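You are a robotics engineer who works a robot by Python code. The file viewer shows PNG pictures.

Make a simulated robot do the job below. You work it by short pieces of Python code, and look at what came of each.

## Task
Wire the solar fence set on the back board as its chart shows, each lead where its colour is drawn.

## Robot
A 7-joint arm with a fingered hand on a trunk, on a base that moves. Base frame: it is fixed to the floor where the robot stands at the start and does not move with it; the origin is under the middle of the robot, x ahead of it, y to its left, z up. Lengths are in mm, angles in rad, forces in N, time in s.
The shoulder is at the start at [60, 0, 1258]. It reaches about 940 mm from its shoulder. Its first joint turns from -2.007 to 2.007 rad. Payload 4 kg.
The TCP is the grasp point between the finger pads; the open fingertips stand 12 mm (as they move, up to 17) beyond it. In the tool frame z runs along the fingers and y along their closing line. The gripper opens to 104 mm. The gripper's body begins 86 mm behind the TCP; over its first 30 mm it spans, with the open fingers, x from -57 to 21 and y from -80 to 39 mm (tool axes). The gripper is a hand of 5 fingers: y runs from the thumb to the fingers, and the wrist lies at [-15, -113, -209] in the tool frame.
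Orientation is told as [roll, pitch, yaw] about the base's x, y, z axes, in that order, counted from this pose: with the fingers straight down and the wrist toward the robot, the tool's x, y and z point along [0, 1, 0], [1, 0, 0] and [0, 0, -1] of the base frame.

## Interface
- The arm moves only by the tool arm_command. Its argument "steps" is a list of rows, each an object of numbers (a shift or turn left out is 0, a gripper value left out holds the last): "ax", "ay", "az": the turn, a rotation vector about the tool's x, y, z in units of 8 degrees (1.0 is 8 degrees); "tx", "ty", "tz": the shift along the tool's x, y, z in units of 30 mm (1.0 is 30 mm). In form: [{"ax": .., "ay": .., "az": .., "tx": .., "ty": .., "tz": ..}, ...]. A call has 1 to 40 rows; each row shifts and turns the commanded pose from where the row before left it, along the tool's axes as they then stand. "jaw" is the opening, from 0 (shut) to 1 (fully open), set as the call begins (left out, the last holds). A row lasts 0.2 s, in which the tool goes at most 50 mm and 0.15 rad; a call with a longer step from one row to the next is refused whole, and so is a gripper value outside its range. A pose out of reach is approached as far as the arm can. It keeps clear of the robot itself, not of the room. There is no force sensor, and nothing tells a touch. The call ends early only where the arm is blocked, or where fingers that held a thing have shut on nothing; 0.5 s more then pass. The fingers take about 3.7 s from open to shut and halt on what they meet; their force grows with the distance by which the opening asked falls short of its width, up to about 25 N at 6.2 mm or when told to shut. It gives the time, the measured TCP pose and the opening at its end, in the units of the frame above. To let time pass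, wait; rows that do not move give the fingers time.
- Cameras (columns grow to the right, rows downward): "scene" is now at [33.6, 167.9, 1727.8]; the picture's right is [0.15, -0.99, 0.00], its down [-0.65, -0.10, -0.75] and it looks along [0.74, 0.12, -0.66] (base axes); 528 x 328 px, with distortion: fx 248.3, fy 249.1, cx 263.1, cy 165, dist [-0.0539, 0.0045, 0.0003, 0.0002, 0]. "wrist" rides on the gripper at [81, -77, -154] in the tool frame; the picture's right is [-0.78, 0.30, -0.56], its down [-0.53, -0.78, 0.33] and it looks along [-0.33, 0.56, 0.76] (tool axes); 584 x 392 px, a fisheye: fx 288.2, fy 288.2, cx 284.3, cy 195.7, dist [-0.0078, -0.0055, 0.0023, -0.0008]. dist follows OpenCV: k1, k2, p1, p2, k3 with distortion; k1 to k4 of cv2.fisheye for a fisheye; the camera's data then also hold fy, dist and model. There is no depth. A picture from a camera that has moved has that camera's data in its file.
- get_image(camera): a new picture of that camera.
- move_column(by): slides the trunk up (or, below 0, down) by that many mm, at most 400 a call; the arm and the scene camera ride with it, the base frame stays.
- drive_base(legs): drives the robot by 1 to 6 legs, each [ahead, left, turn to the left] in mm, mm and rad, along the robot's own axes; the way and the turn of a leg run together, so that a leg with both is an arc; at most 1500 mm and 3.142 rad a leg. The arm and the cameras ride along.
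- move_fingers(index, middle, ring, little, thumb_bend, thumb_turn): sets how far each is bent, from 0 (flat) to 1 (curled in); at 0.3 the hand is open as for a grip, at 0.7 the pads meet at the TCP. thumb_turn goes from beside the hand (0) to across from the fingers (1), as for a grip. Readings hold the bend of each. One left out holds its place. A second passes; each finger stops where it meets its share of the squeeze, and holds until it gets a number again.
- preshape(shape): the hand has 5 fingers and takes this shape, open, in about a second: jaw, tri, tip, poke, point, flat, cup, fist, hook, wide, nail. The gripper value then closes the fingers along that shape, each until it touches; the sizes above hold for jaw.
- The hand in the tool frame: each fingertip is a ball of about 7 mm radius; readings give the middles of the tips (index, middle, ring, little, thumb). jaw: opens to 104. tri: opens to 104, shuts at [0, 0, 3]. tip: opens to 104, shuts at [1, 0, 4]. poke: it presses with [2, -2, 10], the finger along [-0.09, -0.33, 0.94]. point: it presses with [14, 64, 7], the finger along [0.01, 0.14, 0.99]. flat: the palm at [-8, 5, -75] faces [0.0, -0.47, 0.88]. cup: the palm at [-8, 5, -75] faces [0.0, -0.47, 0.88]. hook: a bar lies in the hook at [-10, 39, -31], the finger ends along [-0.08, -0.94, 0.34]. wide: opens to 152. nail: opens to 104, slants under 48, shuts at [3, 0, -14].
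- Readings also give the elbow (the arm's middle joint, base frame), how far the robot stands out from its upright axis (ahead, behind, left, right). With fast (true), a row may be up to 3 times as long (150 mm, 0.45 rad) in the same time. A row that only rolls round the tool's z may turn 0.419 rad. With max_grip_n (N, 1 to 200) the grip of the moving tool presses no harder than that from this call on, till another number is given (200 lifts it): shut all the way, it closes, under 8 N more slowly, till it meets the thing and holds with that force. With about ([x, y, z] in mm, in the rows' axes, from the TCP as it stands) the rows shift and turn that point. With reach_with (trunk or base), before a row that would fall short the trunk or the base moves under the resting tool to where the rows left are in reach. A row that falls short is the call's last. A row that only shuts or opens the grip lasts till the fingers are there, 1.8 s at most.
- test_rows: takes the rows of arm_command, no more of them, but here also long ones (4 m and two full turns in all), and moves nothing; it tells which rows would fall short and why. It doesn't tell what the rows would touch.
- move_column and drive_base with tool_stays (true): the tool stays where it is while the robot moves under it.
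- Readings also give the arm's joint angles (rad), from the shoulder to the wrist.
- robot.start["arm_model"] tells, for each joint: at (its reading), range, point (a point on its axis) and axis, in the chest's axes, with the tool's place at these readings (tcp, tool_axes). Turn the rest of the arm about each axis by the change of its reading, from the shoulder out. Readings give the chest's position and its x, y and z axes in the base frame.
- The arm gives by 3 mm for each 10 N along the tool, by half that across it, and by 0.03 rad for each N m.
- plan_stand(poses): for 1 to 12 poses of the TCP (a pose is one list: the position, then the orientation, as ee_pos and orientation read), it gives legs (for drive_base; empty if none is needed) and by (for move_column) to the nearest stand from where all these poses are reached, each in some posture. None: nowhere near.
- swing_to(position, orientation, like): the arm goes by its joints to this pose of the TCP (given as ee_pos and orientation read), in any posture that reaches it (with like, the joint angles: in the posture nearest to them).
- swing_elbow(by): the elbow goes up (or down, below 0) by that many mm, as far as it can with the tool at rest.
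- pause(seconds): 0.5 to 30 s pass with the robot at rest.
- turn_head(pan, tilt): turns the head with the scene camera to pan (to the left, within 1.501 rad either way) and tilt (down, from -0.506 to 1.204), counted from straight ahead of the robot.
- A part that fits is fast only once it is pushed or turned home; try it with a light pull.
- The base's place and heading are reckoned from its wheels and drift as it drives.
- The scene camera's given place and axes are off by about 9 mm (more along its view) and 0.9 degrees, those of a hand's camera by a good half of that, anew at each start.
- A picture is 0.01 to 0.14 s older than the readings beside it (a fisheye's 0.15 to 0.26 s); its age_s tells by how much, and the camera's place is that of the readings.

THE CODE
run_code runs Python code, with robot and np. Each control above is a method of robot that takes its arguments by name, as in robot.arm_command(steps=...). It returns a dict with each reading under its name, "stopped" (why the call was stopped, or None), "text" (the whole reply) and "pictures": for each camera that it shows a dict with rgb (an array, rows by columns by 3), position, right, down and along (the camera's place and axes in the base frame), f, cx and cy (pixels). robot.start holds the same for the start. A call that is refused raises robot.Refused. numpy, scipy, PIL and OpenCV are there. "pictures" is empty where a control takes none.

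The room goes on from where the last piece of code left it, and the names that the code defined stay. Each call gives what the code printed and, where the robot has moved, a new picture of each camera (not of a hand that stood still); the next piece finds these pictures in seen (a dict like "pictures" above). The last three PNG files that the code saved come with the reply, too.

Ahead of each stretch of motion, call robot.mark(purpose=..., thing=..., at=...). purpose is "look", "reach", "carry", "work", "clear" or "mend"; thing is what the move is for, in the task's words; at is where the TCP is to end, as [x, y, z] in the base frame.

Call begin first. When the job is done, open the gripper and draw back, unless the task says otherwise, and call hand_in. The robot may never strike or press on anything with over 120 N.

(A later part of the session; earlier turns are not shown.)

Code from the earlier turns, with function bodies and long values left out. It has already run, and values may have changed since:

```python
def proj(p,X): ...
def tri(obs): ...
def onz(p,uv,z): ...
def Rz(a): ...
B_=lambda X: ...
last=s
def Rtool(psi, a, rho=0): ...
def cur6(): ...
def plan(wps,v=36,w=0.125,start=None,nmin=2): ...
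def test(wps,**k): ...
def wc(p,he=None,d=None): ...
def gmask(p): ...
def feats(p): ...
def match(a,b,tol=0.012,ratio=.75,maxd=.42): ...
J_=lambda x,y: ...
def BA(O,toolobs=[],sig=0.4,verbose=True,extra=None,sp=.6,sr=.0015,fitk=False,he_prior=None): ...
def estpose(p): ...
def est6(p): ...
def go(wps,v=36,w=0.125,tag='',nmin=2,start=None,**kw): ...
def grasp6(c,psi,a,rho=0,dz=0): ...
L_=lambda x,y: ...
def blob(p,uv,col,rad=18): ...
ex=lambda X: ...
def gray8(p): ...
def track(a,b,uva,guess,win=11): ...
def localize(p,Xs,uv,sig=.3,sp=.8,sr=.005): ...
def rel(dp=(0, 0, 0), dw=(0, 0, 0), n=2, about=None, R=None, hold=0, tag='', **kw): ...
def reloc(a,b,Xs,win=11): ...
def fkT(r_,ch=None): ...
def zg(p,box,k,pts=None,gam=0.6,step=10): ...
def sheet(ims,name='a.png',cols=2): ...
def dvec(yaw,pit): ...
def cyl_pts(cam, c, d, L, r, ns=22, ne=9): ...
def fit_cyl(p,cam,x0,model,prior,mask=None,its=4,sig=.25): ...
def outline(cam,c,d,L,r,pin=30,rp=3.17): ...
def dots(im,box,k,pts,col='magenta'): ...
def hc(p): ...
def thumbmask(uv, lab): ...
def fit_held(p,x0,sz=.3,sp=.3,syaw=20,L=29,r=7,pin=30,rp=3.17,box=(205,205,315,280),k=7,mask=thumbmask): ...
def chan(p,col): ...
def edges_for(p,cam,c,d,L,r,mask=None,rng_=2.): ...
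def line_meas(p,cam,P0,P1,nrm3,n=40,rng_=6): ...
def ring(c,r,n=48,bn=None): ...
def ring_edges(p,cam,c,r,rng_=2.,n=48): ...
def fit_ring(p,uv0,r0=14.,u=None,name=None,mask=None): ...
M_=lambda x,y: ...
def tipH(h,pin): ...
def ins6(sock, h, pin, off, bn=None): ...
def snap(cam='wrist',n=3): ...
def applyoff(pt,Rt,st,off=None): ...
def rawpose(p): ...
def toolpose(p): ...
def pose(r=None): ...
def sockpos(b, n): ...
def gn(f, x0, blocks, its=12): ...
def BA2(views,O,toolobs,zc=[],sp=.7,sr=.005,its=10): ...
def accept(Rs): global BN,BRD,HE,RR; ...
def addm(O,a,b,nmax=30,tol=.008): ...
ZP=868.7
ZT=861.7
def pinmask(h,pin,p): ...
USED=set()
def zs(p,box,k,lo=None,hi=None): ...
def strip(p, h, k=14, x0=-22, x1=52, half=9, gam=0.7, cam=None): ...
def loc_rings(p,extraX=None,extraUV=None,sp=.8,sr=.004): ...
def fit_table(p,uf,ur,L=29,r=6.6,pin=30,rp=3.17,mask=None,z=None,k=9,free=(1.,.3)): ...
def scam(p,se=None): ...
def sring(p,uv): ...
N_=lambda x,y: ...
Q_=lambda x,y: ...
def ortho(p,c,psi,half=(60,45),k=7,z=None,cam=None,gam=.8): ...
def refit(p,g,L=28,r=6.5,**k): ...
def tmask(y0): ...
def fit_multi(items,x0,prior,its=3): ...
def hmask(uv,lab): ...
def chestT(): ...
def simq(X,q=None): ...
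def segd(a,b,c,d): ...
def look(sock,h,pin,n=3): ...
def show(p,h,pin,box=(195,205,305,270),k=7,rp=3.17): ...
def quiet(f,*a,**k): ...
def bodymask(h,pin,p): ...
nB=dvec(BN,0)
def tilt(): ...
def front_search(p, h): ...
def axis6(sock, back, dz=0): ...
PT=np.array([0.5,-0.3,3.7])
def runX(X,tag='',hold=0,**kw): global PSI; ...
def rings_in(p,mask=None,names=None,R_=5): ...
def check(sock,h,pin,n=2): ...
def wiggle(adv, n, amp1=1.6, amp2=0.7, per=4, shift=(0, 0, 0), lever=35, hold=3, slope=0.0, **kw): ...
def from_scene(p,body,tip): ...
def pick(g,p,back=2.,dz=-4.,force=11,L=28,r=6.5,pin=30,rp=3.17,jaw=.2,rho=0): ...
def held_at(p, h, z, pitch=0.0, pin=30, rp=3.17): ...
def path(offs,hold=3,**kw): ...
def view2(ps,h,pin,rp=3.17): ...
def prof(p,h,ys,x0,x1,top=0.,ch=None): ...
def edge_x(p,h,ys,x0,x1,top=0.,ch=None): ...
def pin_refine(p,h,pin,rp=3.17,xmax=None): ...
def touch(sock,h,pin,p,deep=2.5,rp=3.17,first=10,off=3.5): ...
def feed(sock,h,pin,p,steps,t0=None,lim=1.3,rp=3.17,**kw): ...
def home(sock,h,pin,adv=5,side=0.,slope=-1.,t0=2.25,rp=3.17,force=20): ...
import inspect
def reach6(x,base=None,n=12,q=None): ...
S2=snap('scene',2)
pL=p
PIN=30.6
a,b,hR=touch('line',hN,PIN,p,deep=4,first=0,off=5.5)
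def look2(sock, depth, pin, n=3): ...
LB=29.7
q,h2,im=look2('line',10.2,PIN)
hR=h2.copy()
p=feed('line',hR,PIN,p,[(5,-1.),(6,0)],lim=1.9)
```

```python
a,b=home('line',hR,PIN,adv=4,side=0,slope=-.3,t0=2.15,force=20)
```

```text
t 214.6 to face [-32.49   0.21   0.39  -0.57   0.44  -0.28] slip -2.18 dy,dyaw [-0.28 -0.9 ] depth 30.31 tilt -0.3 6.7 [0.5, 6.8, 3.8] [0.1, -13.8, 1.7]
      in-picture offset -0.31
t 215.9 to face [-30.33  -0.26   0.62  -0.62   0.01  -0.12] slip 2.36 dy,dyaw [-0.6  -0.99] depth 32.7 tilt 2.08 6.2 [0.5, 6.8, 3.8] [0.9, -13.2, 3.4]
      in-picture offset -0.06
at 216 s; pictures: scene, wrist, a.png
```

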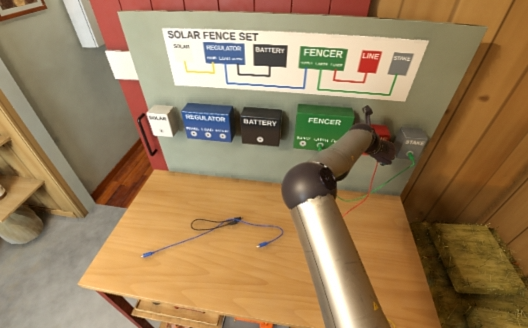

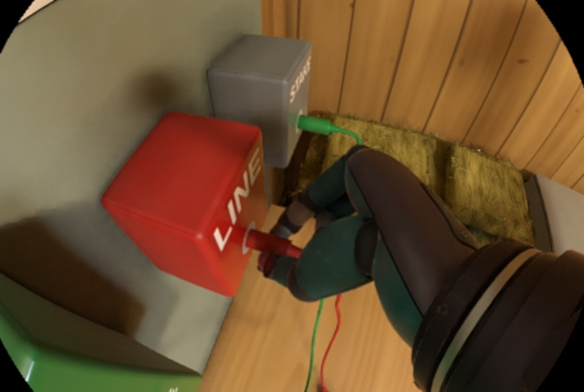

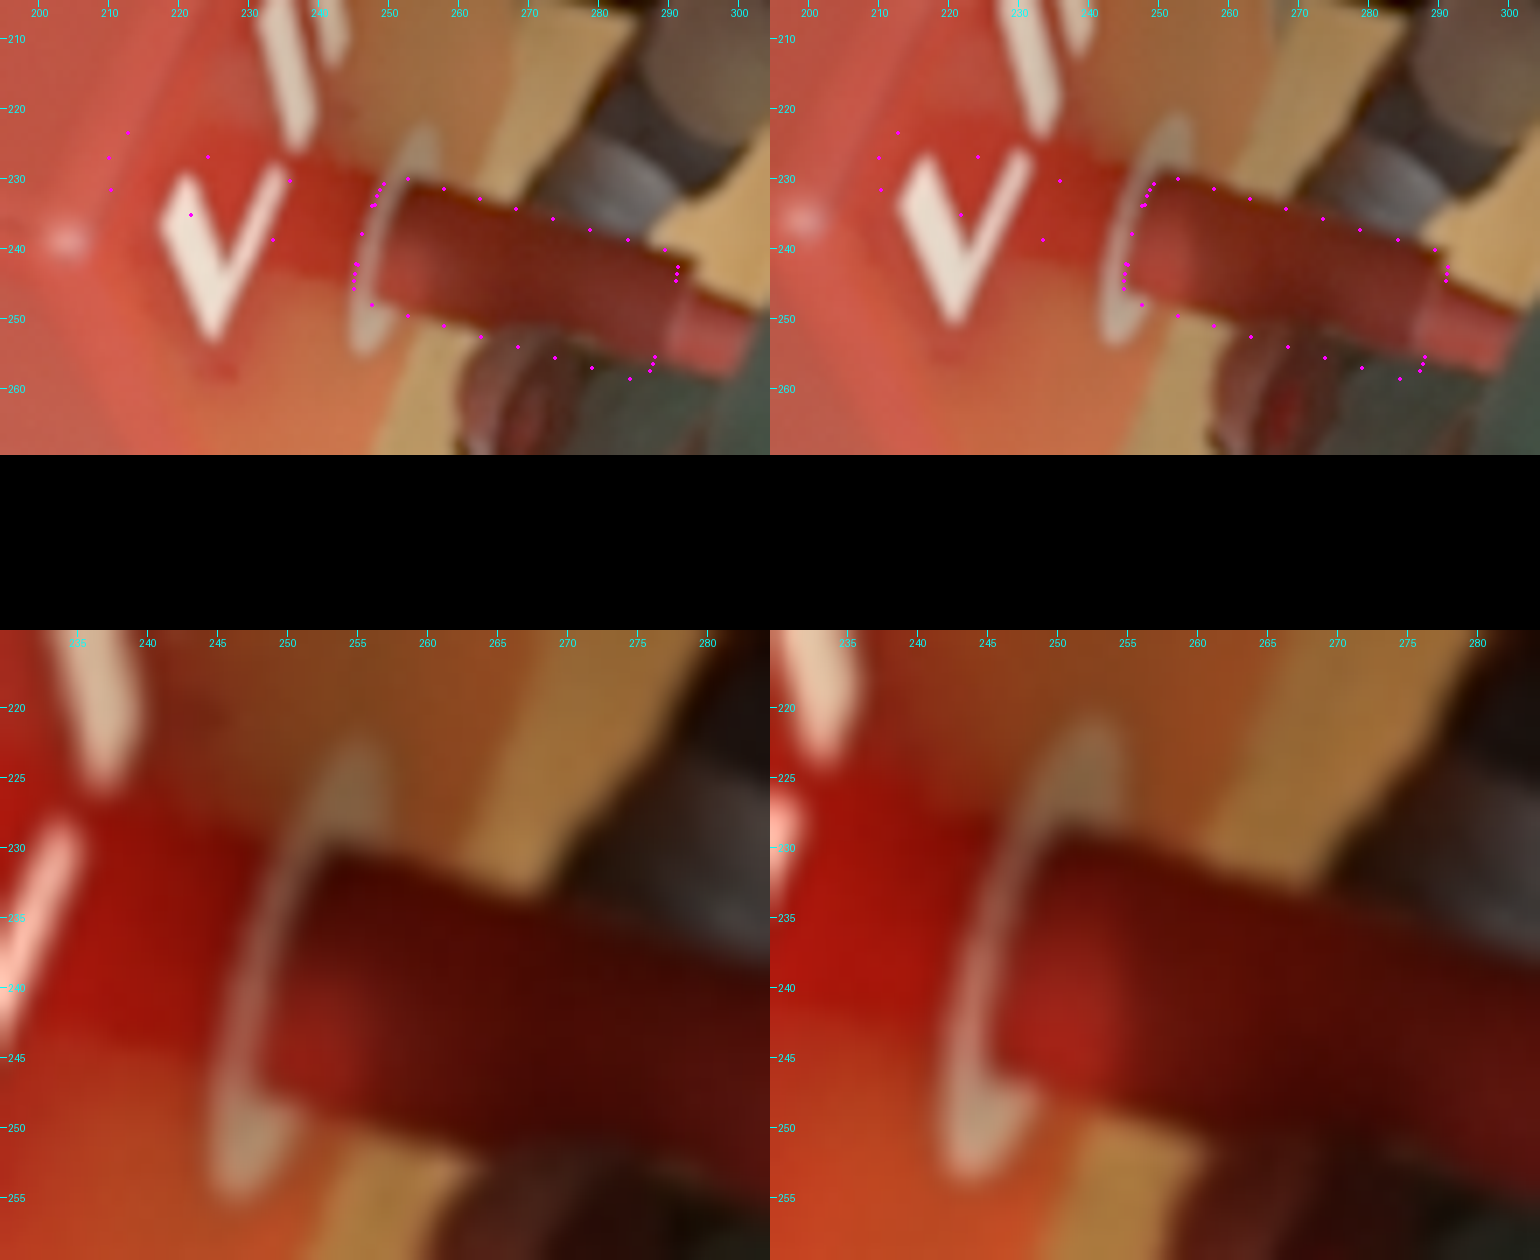

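```python
quiet(rel,-nB*2.2,n=1,hold=3);b2=check('line',hR,PIN,3)
S=snap('scene',3)
bx=(230,215,285,260);sheet([zs(b,bx,12),zs(b2,bx,12),zs(S,(300,170,400,245),7),zs(b2,(270,322,360,392),7)])
```

```text
t 216.8 to face [-29.3   -0.73   0.35  -0.78  -0.05  -0.16] slip 3.37 dy,dyaw [-0.75 -1.32] depth 32.67 tilt 2.86 6.1 [0.5, 6.8, 3.8] [2.3, -12.9, 3.0]
      in-picture offset 0.14
at 217 s; pictures: scene, wrist, a.png
```

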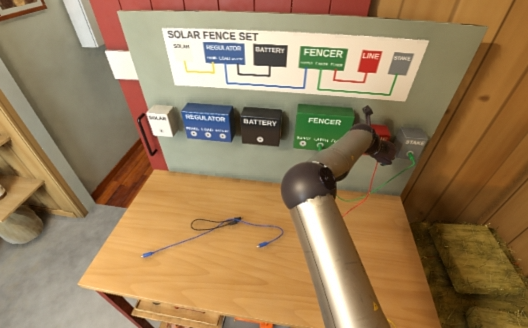

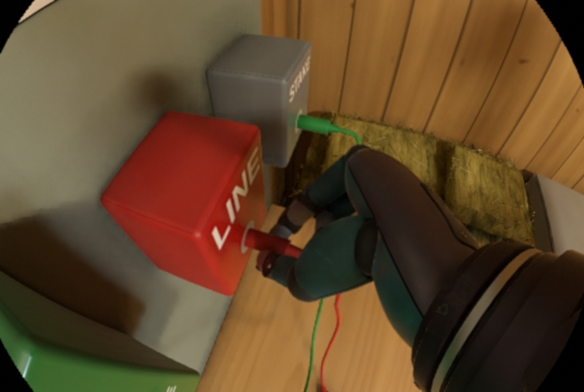

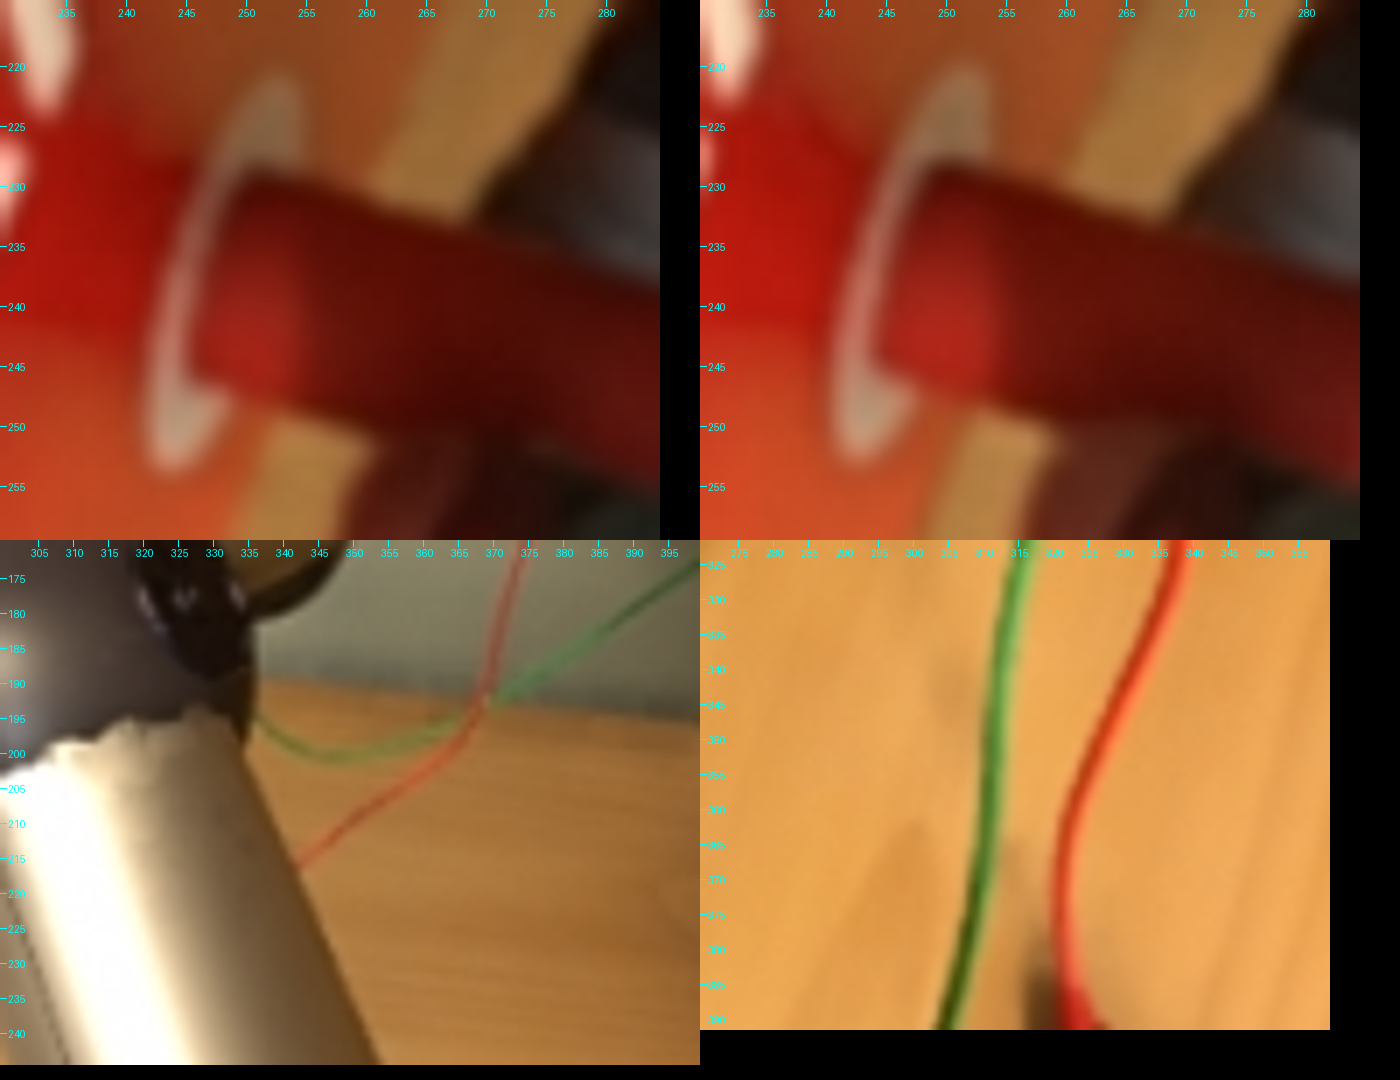

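```python
c0=cur6()
robot.mark(purpose='clear',thing='red lead plug in LINE',at=B_(c0[:3]+[-14,0,32]).round().tolist())
rel(nB*1.5,n=1,hold=4,jaw=0.24);print(last['fingertips'][::4],tilt());USED.add('line')
print(onz(wc(b2),np.array([323.,385]),ZP),onz(wc(pL),np.array([297.,373]),ZP),onz(wc(pL),np.array([296.,391]),ZP))
for uv in [(343,216),(352,208),(364,200)]: print(onz(scam(S),np.array(uv,float),ZP))
sheet([zs(pL,(260,312,350,392),8),zs(S2,(300,170,400,245),8)])
```

```text
t 218.4 pose [1050.9 -413.2 1158.5   -0.4   36.     0.3] gap 28.2 q [-0.435, 1.155, -1.045, 1.096, 0.361, 0.607, 1.672] elbow [ 612. -134. 1400.] chest [ 261. -266. 1258.]
[[-0.5, 19.8, 4.4], [-0.6, -20.7, 2.9]] 2.196134651263048
[ 958.265 -329.516  868.7  ] [ 948.755 -336.775  868.7  ] [ 941.7   -307.866  868.7  ]
[ 980.294 -353.007  868.7  ]
[1029.705 -396.335  868.7  ]
[1084.218 -456.227  868.7  ]
at 218 s; pictures: scene, wrist, a.png
```

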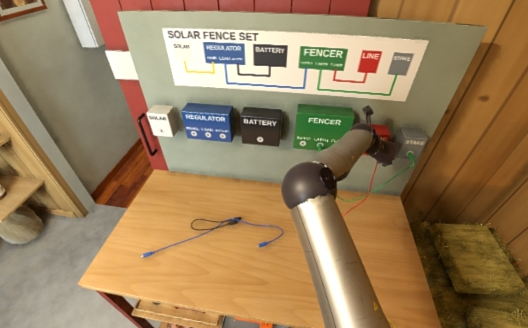

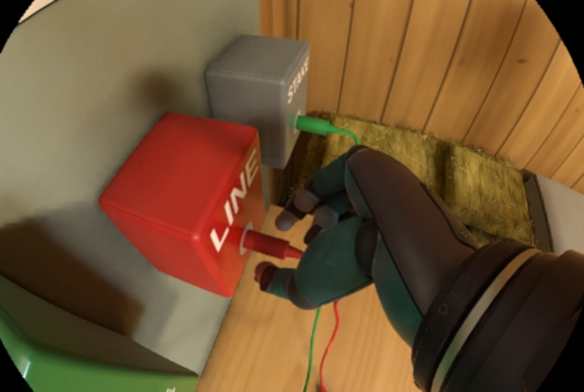

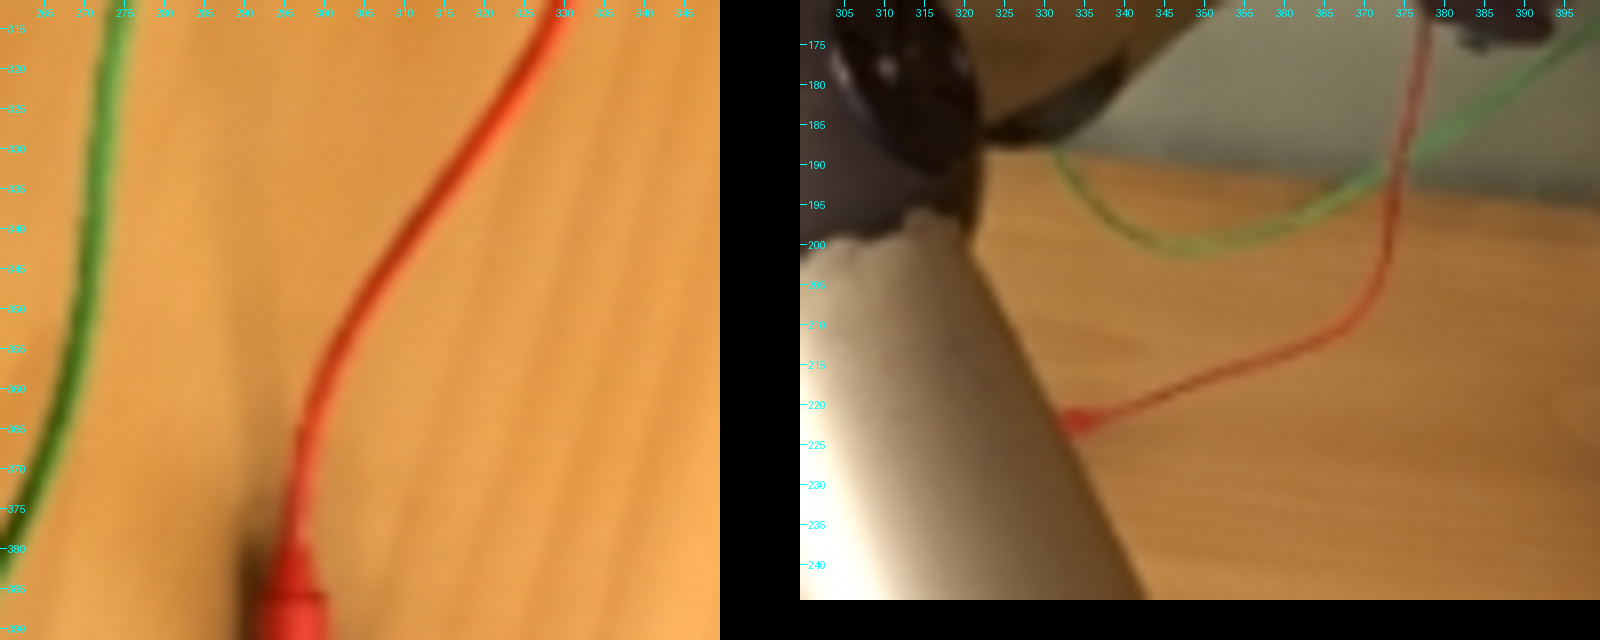

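```python
g=np.array([950,-305,ZP,105,0.]);c0=cur6()
hv=grasp6(g[:3]+48*dvec(g[3]+90,0)-18*dvec(g[3],0),98,36,dz=36)
wps=[c0+[-14,0,32,0,0,0],c0+[-85,8,40,8,0,0],np.r_[895,-365,1080,65,36,0],hv+[-14,-6,45,-5,0,0],hv]
t=test(wps);X=plan(wps);print(len(X),simq(X))
if 'would fall short' not in t['text']:
    robot.mark(purpose='reach',thing='red lead, second plug',at=B_(g[:3]).round().tolist())
    go(wps,hold=3,jaw=.22)
    W=snap();S=snap('scene',2);sheet([zg(W,(200,140,330,250),7),zs(S,(290,160,410,260),7)])
```

```text
19 rows: every row is in reach
fingertips at the last pose, as now bent (base frame): [[950.0, 246.0, 904.0], [958.0, 202.0, 941.0], [967.0, 187.0, 938.0], [975.0, 177.0, 937.0], [920.0, 219.0, 905.0]]
20 (array([ 1.02 ,  1.759,  1.249,  1.239, -0.835,  0.573, -0.224]), array([ 321.352, -276.033, 1258.07 ]), array([ 499.169, -570.3  , 1192.523]), array([ 815.464, -486.952, 1067.901]))
t 223.6 pose [ 908.5 -338.9  907.9   98.    36.    -0. ] gap 21.9 q [1.023, 1.742, 1.229, 1.25, -0.803, 0.562, -0.239] elbow [ 494. -563. 1198.] chest [ 261. -266. 1257.]
   err [-0.47 -1.53  0.5  -0.02  0.04 -0.  ] tilt 1.69
at 224 s; pictures: scene, wrist, a.png
```

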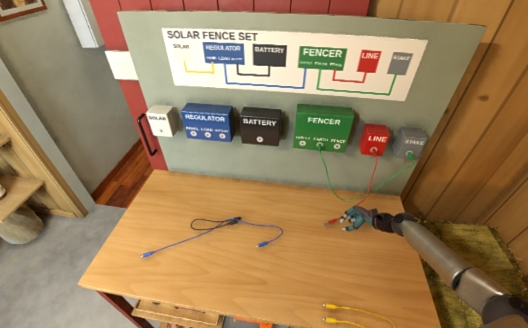

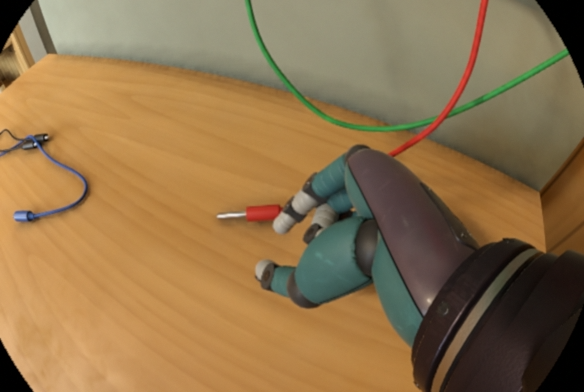

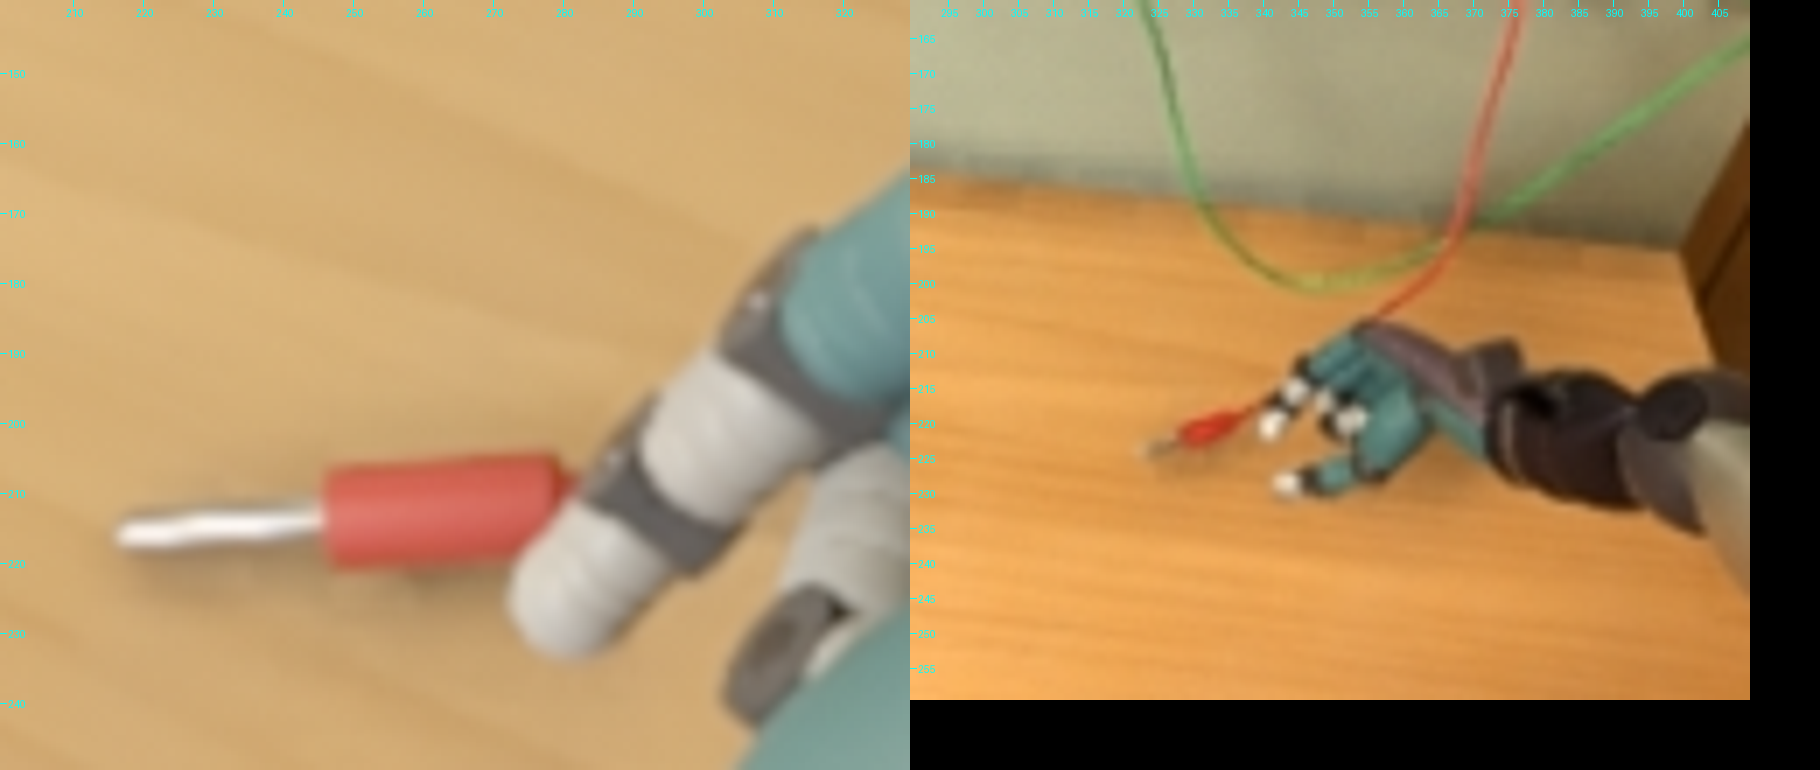

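```python
g,im=fit_table(W,(246.5,213.5),(278,211.7),L=29,r=6.55,mask=lambda uv,lab:(uv[:,0]>272)&(uv[:,1]>209))
print(from_scene(S,(331.3,221.3),(322,224.2)))
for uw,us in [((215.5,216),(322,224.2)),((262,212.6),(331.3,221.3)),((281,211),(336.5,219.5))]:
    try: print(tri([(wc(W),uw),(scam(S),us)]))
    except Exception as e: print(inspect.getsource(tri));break
for ps in (105,112,g[3]): print(ps,reach6(grasp6(g[:3],ps,36,dz=-4)))
t=test([grasp6(g[:3],g[3],36,dz=16),grasp6(g[:3],g[3],36,dz=-4)],v=9)
im.save('a.png')
```

```text
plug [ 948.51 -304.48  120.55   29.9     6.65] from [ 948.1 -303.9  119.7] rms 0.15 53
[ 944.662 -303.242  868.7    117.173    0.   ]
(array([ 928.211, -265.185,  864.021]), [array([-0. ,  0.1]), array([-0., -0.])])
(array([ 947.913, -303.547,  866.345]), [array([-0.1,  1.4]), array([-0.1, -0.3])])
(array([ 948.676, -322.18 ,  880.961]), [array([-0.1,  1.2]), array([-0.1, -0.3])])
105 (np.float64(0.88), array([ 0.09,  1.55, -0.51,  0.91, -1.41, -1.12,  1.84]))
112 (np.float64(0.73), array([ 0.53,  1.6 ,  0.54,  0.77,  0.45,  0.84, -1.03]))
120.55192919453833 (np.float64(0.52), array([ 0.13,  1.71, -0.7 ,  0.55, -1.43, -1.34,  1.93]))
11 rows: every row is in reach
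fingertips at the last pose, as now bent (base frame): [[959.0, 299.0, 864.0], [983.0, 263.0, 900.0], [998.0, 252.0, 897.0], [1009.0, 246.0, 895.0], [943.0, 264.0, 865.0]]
at 224 s; pictures: scene, wrist, a.png
```

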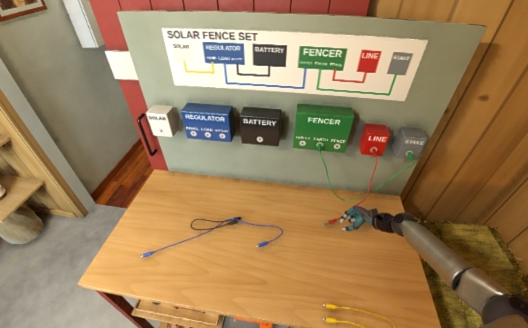

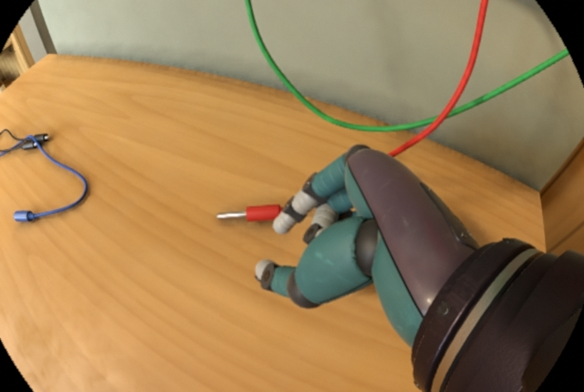

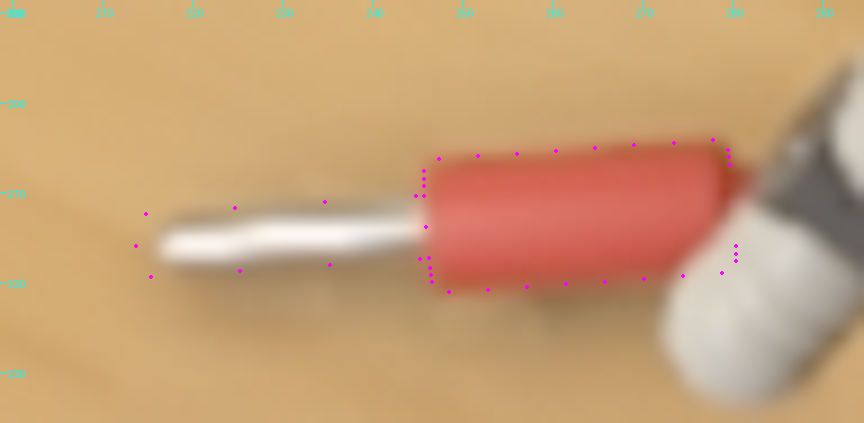

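```python
g[:3]+=1.5*dvec(g[3]+90,0);g[3]=116
go([grasp6(g[:3]+8*dvec(g[3]+90,0)-6*dvec(g[3],0),110,36,dz=24),grasp6(g[:3]-4*dvec(g[3],0),112,36,dz=13)],v=14,w=.08,start=est6(W),hold=3,jaw=.24)
W=snap();S=snap('scene',2);sheet([zg(W,(200,180,330,290),7),zs(S,(290,160,410,260),7)])
```

```text
t 225.5 pose [ 950.1 -308.5  883.8  112.2   36.3    0.2] gap 24.1 q [0.747, 1.852, 1.375, 0.799, -0.714, 0.901, -0.562] elbow [ 560. -499. 1161.] chest [ 261. -266. 1257.]
   err [-0.09  2.58 -0.45  0.25  0.27  0.23] tilt 2.02
at 226 s; pictures: scene, wrist, a.png
```

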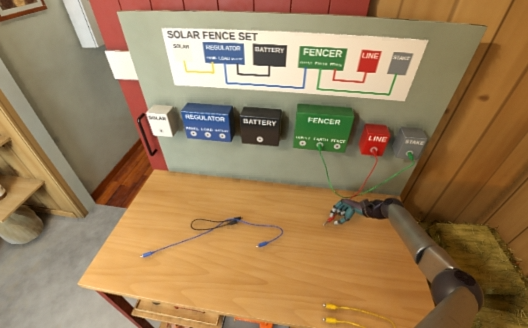

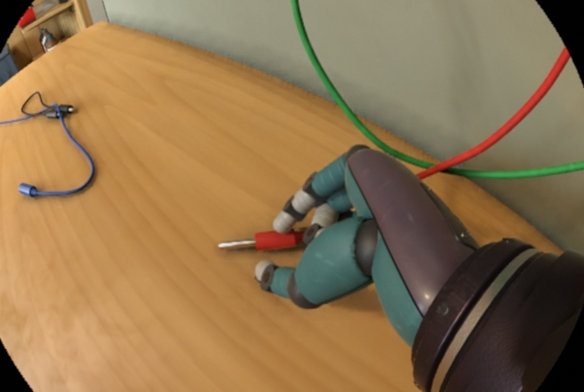

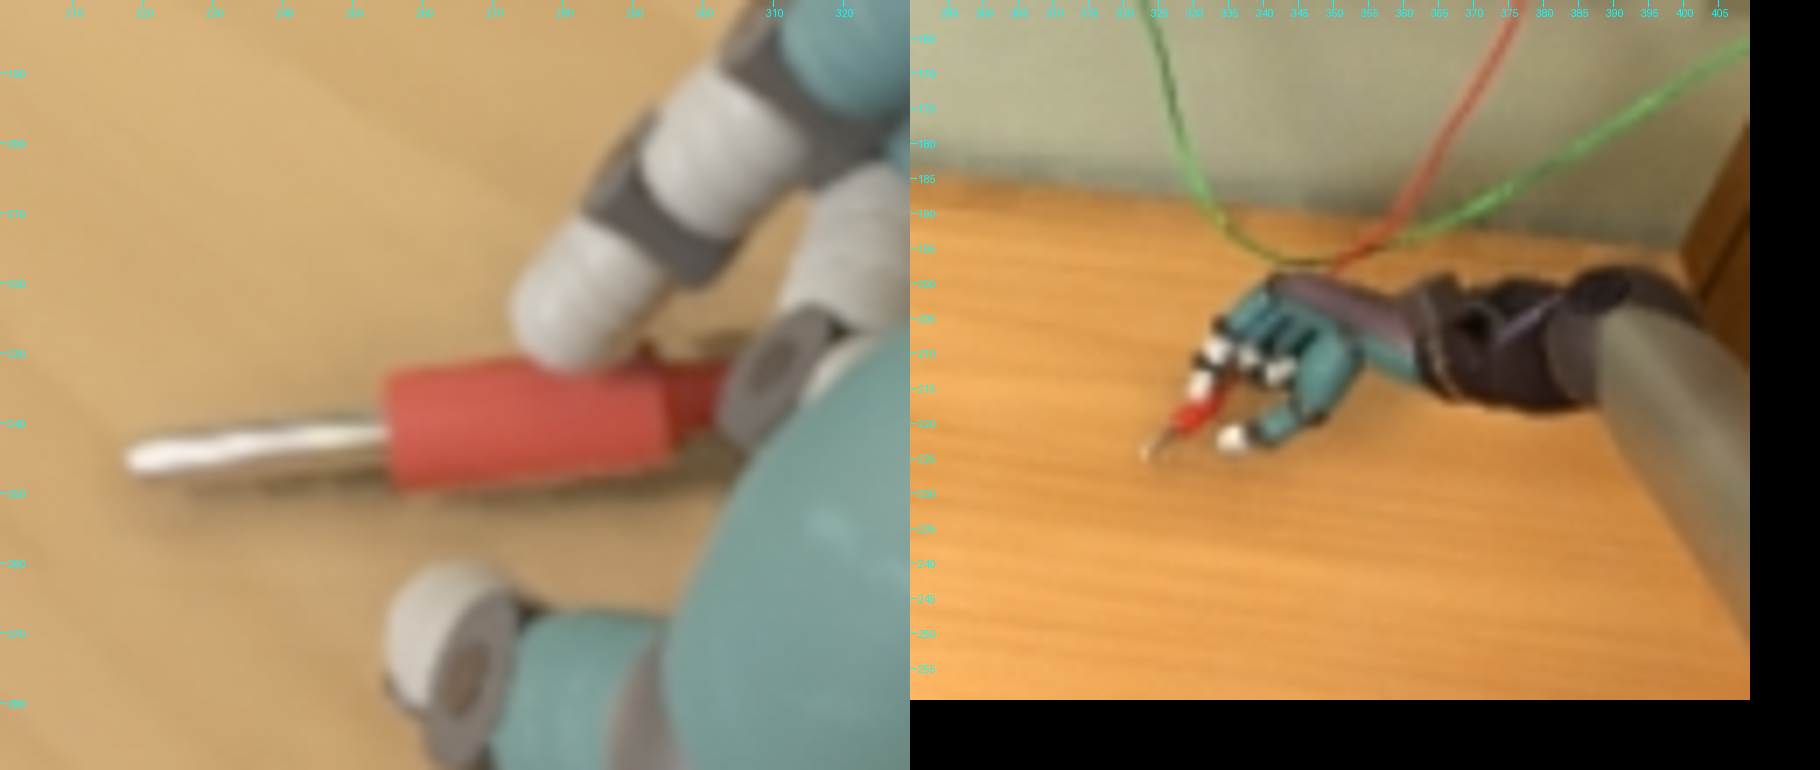

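```python
g,im=fit_table(W,(255,241.5),(294,238),L=29,r=6.55,mask=lambda uv,lab:(uv[:,0]>272)&(uv[:,0]<291)&(uv[:,1]<236))
for ps in (120,125,130):
    print(ps,reach6(grasp6(g[:3],ps,36,dz=-4)));t=test([grasp6(g[:3],ps,36,dz=-4)],v=9)
im.save('a.png')
```

```text
plug [ 957.72 -299.24  137.25   29.53    6.58] from [ 957.1 -299.6  135.5] rms 0.18 50
120 (np.float64(0.46), array([ 0.14,  1.73, -0.72,  0.5 , -1.4 , -1.33,  1.97]))
4 rows: every row is in reach
fingertips at the last pose, as now bent (base frame): [[967.0, 307.0, 864.0], [990.0, 270.0, 900.0], [1004.0, 259.0, 897.0], [1016.0, 252.0, 895.0], [950.0, 272.0, 865.0]]
125 (np.float64(0.25), array([ 0.19,  1.81, -0.84,  0.29, -1.35, -1.4 ,  2.04]))
4 rows: every row is in reach
fingertips at the last pose, as now bent (base frame): [[965.0, 308.0, 864.0], [991.0, 273.0, 900.0], [1007.0, 263.0, 897.0], [1019.0, 258.0, 895.0], [951.0, 271.0, 865.0]]
130 None
5 rows: would fall short: row 5 (row 5: joint 4 at its end (1 is at the shoulder); short by 3.0 mm and 0.035 rad; the last pose is in reach with the trunk moved by -50.0 mm; with reach_with the robot looks for a place from which the rows are in reach)
fingertips at the last pose, as now bent (base frame): [[963.0, 308.0, 864.0], [992.0, 276.0, 900.0], [1009.0, 268.0, 897.0], [1021.0, 263.0, 895.0], [953.0, 271.0, 865.0]]
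at 226 s; pictures: scene, wrist, a.png
```

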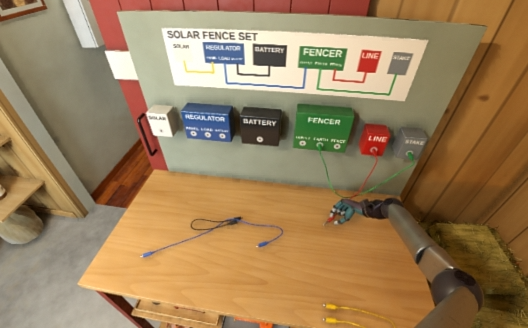

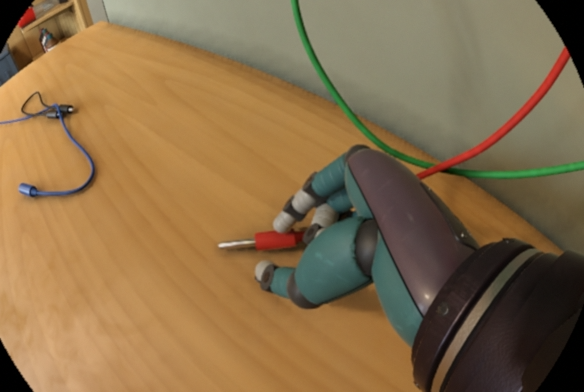

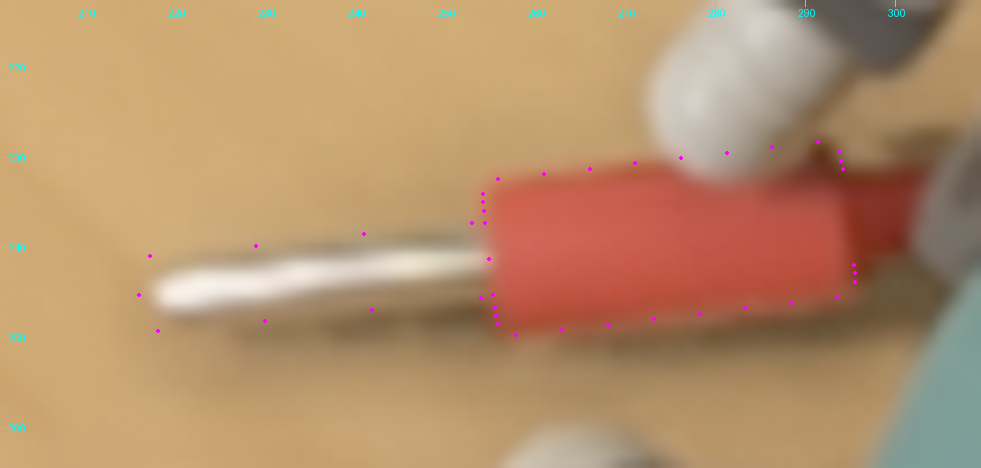

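```python
c=g[:3]-3*dvec(g[3],0)
go([grasp6(c+2*dvec(g[3]+90,0),117,36,dz=9),grasp6(c,121,36,dz=-3.5)],v=8,w=.06,start=est6(W),hold=2)
Wa=snap();print(Wa['read']['fingertips'][::4]);S=snap('scene',2);sheet([zg(Wa,(200,180,330,290),7),zs(S,(290,160,410,260),7)])
```

```text
t 227.0 pose [ 962.1 -303.8  872.5  120.7   35.9   -0.3] gap 25.2 q [0.55, 1.885, 1.442, 0.454, -0.656, 1.129, -0.782] elbow [ 599. -446. 1150.] chest [ 260. -266. 1257.]
   err [ 0.57 -0.42  4.75 -0.33 -0.08 -0.29] tilt 1.36
[[-0.2, 18.3, 3.6], [0.9, -20.8, 3.1]]
at 227 s; pictures: scene, wrist, a.png
```

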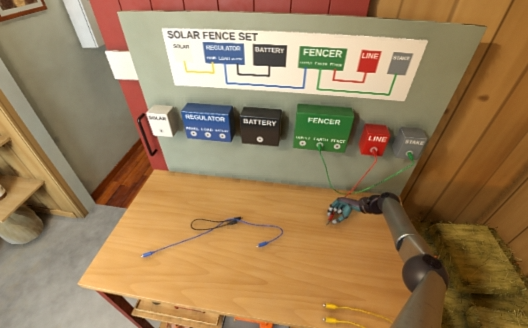

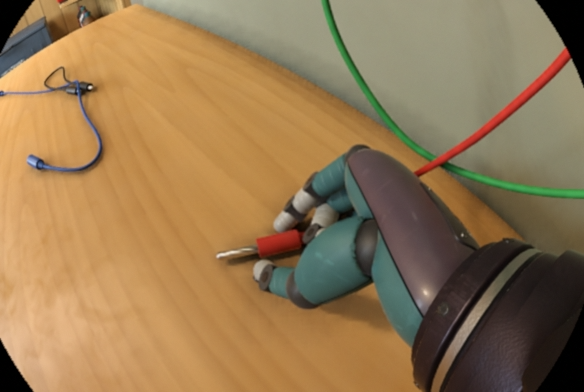

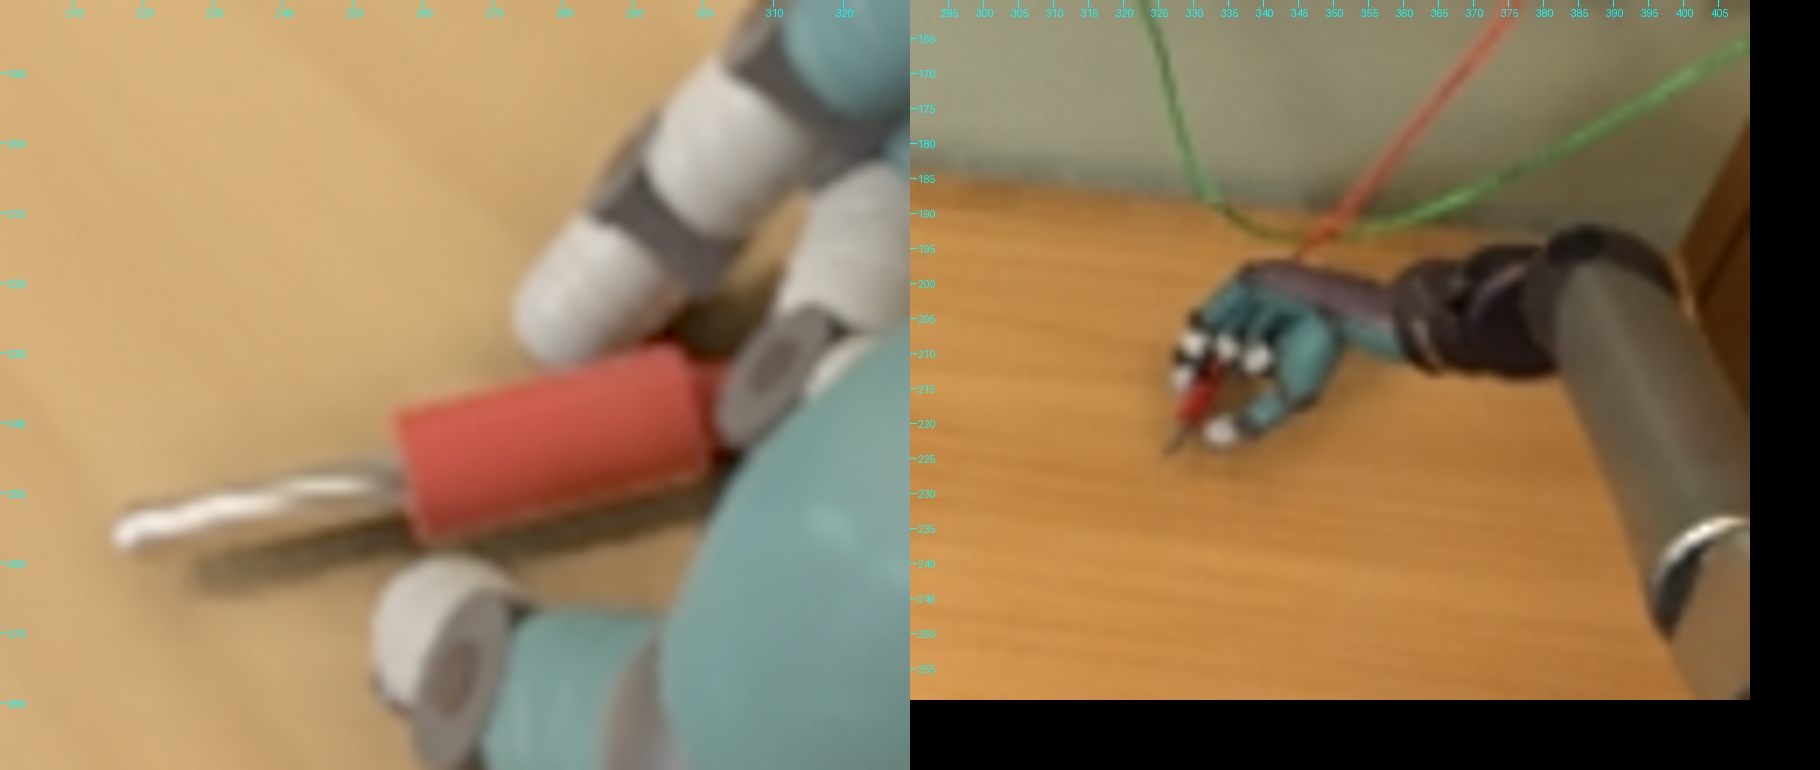

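```python
st=grasp6(c,121,36,dz=-3.5)
c2=c+7*dvec(121+90,0)-4*dvec(121,0)
wps=[grasp6(c,121,30,dz=2),grasp6(c-2*dvec(121,0),122,19,dz=2.5),grasp6(c2,123,17,dz=2.5)]
t=test(wps,v=5,w=.08,start=st)
if 'would fall short' not in t['text']:
    go(wps,v=5,w=.08,start=st,hold=3);st=wps[-1]
    Wa=snap();print(Wa['read']['fingertips'][::4]);S=snap('scene',2);sheet([zg(Wa,(200,180,330,290),7),zs(S,(290,160,410,260),7)])
```

```text
7 rows: every row is in reach
fingertips at the last pose, as now bent (base frame): [[969.0, 300.0, 870.0], [982.0, 269.0, 916.0], [997.0, 259.0, 919.0], [1008.0, 253.0, 922.0], [953.0, 263.0, 871.0]]
t 229.1 pose [ 957.7 -309.8  873.8  122.8   16.8   -0.1] gap 24.8 q [0.716, 1.77, 1.288, 0.902, -0.892, 0.78, -0.644] elbow [ 575. -495. 1190.] chest [ 262. -266. 1257.]
   err [ 0.64 -0.29 -0.64 -0.15 -0.16 -0.11] tilt 2.08
[[0.2, 20.1, 4.3], [-0.4, -20.2, 2.9]]
at 229 s; pictures: scene, wrist, a.png
```

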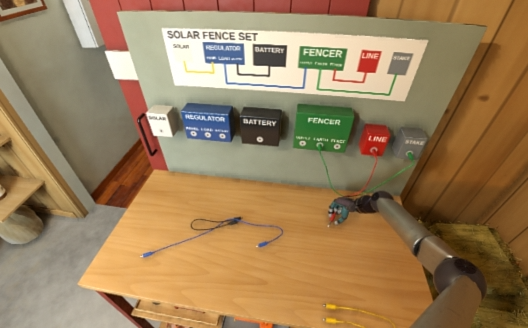

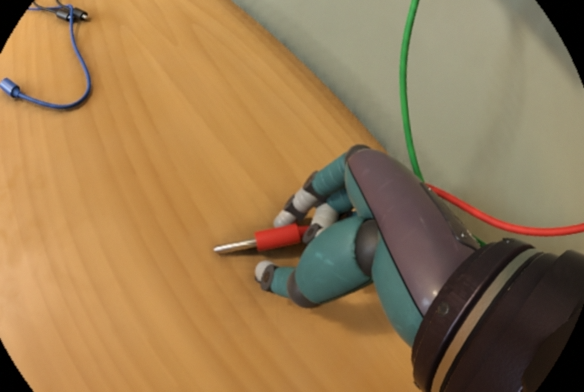

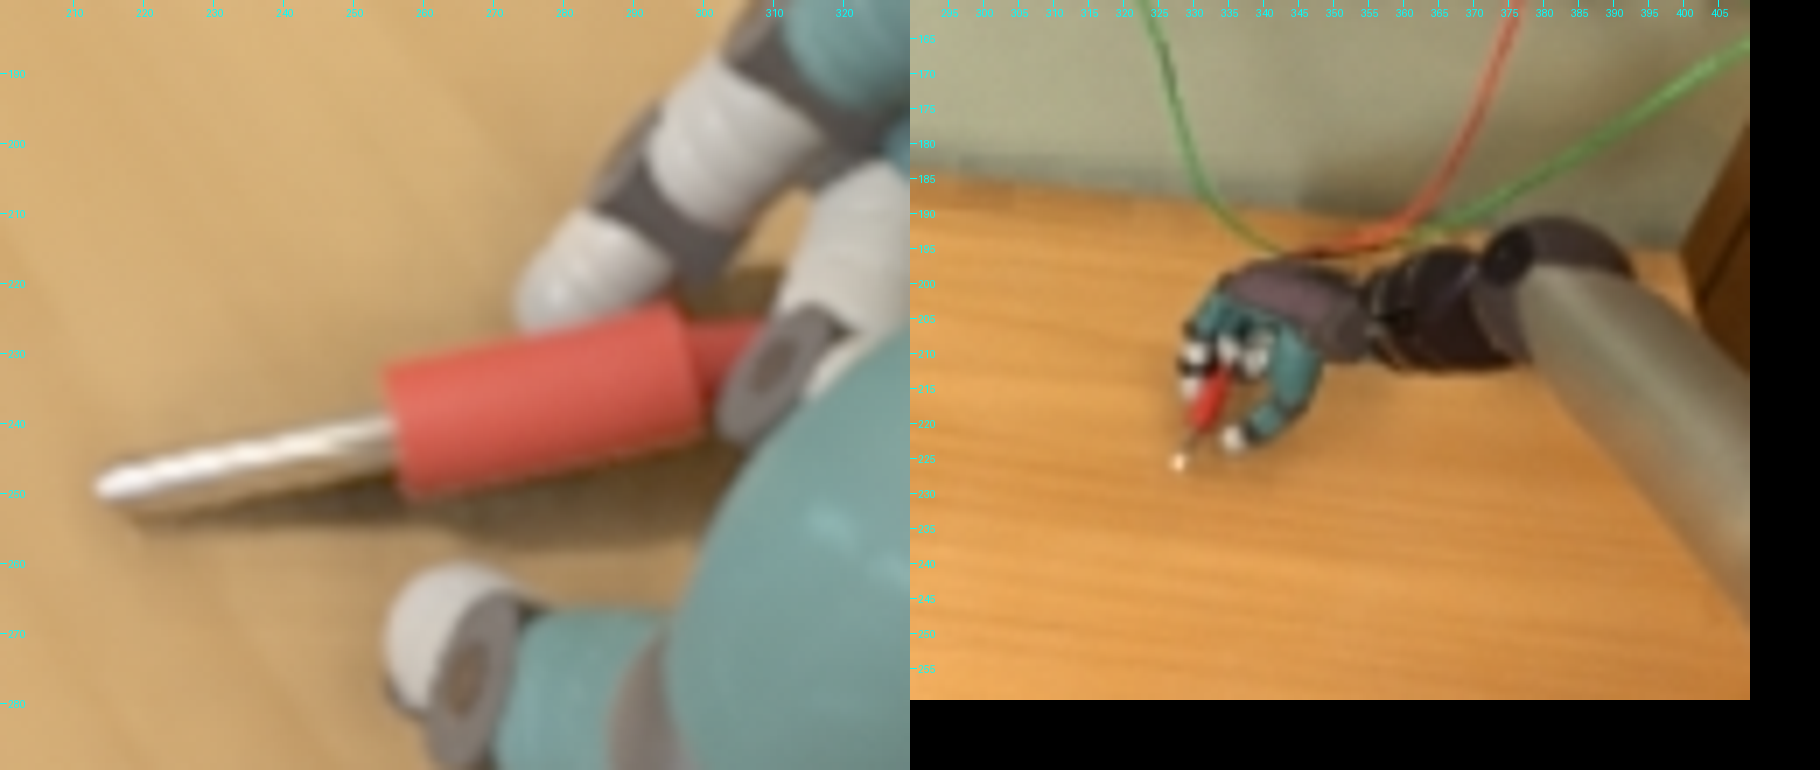

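```python
def fit_lean(p,ut,uf,ur,L=29.1,r=6.55,pin=30,rp=3.17,zt=None,mask=None,k=8,th0=10,sth=6):
    # plug leaning with its pin's tip on the table
    c=wc(p);zt=ZT+1.3 if zt is None else zt;t=onz(c,np.array(ut,float),zt+rp);m=onz(c,(np.array(uf,float)+ur)/2,zt+rp+(L/2+pin-rp)*np.sin(np.radians(th0)))
    x0=np.r_[m[:2],np.degrees(np.arctan2(*(t-m)[[1,0]])),th0]
    md=lambda x:(np.r_[x[:2],zt+rp+(L/2+pin-rp)*np.sin(np.radians(x[3]))],dvec(x[2],-x[3]),L,r)
    pr=lambda x:np.r_[(x-x0)/[5,5,15,sth],(proj(c,md(x)[0]+md(x)[1]*(L/2+pin))-ut)/.8]
    x,E_,e=fit_cyl(p,c,x0,md,pr,mask=mask);print('plug',md(x)[0].round(2),x[2:].round(1),'from',x0.round(1),'rms',round(e,2),len(E_))
    pts=outline(c,*md(x),pin,rp);box=(*(pts.min(0)-15).round(),*(pts.max(0)+15).round())
    return np.r_[md(x)[0],x[2],-x[3]],dots(zg(p,box,k),box,k,pts)
g,im=fit_lean(Wa,(212.3,249.5),(256,241.5),(297,232))
x=est6(Wa);print(x,Rz(np.radians(x[3])).T@(g[:3]-x[:3]-Rtool(*x[3:])@PT))
print(tri([(wc(Wa),(213,249.5)),(scam(S),(328,225.7))]),tri([(wc(Wa),(276.5,236.7)),(scam(S),(332.5,218))]),tri([(wc(Wa),(305,230.3)),(scam(S),(335,213.3))]))
im.save('a.png')
```

```text
plug [ 961.28 -305.21  875.07] [157.   12.4] from [ 961.6 -304.8  157.4   10. ] rms 0.27 54
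[ 958.093 -309.865  874.013  122.772   16.836   -0.135] [ 0.633 -5.494  4.453]
(array([ 920.306, -288.45 ,  869.588]), [array([ 0.1, -0.5]), array([0.1, 0.1])]) (array([ 958.238, -306.32 ,  877.029]), [array([-0.9,  2.3]), array([-0.2, -0.4])]) (array([ 969.59 , -314.6  ,  894.176]), [array([-0.5,  1. ]), array([-0.1, -0.2])])
at 229 s; pictures: a.png
```

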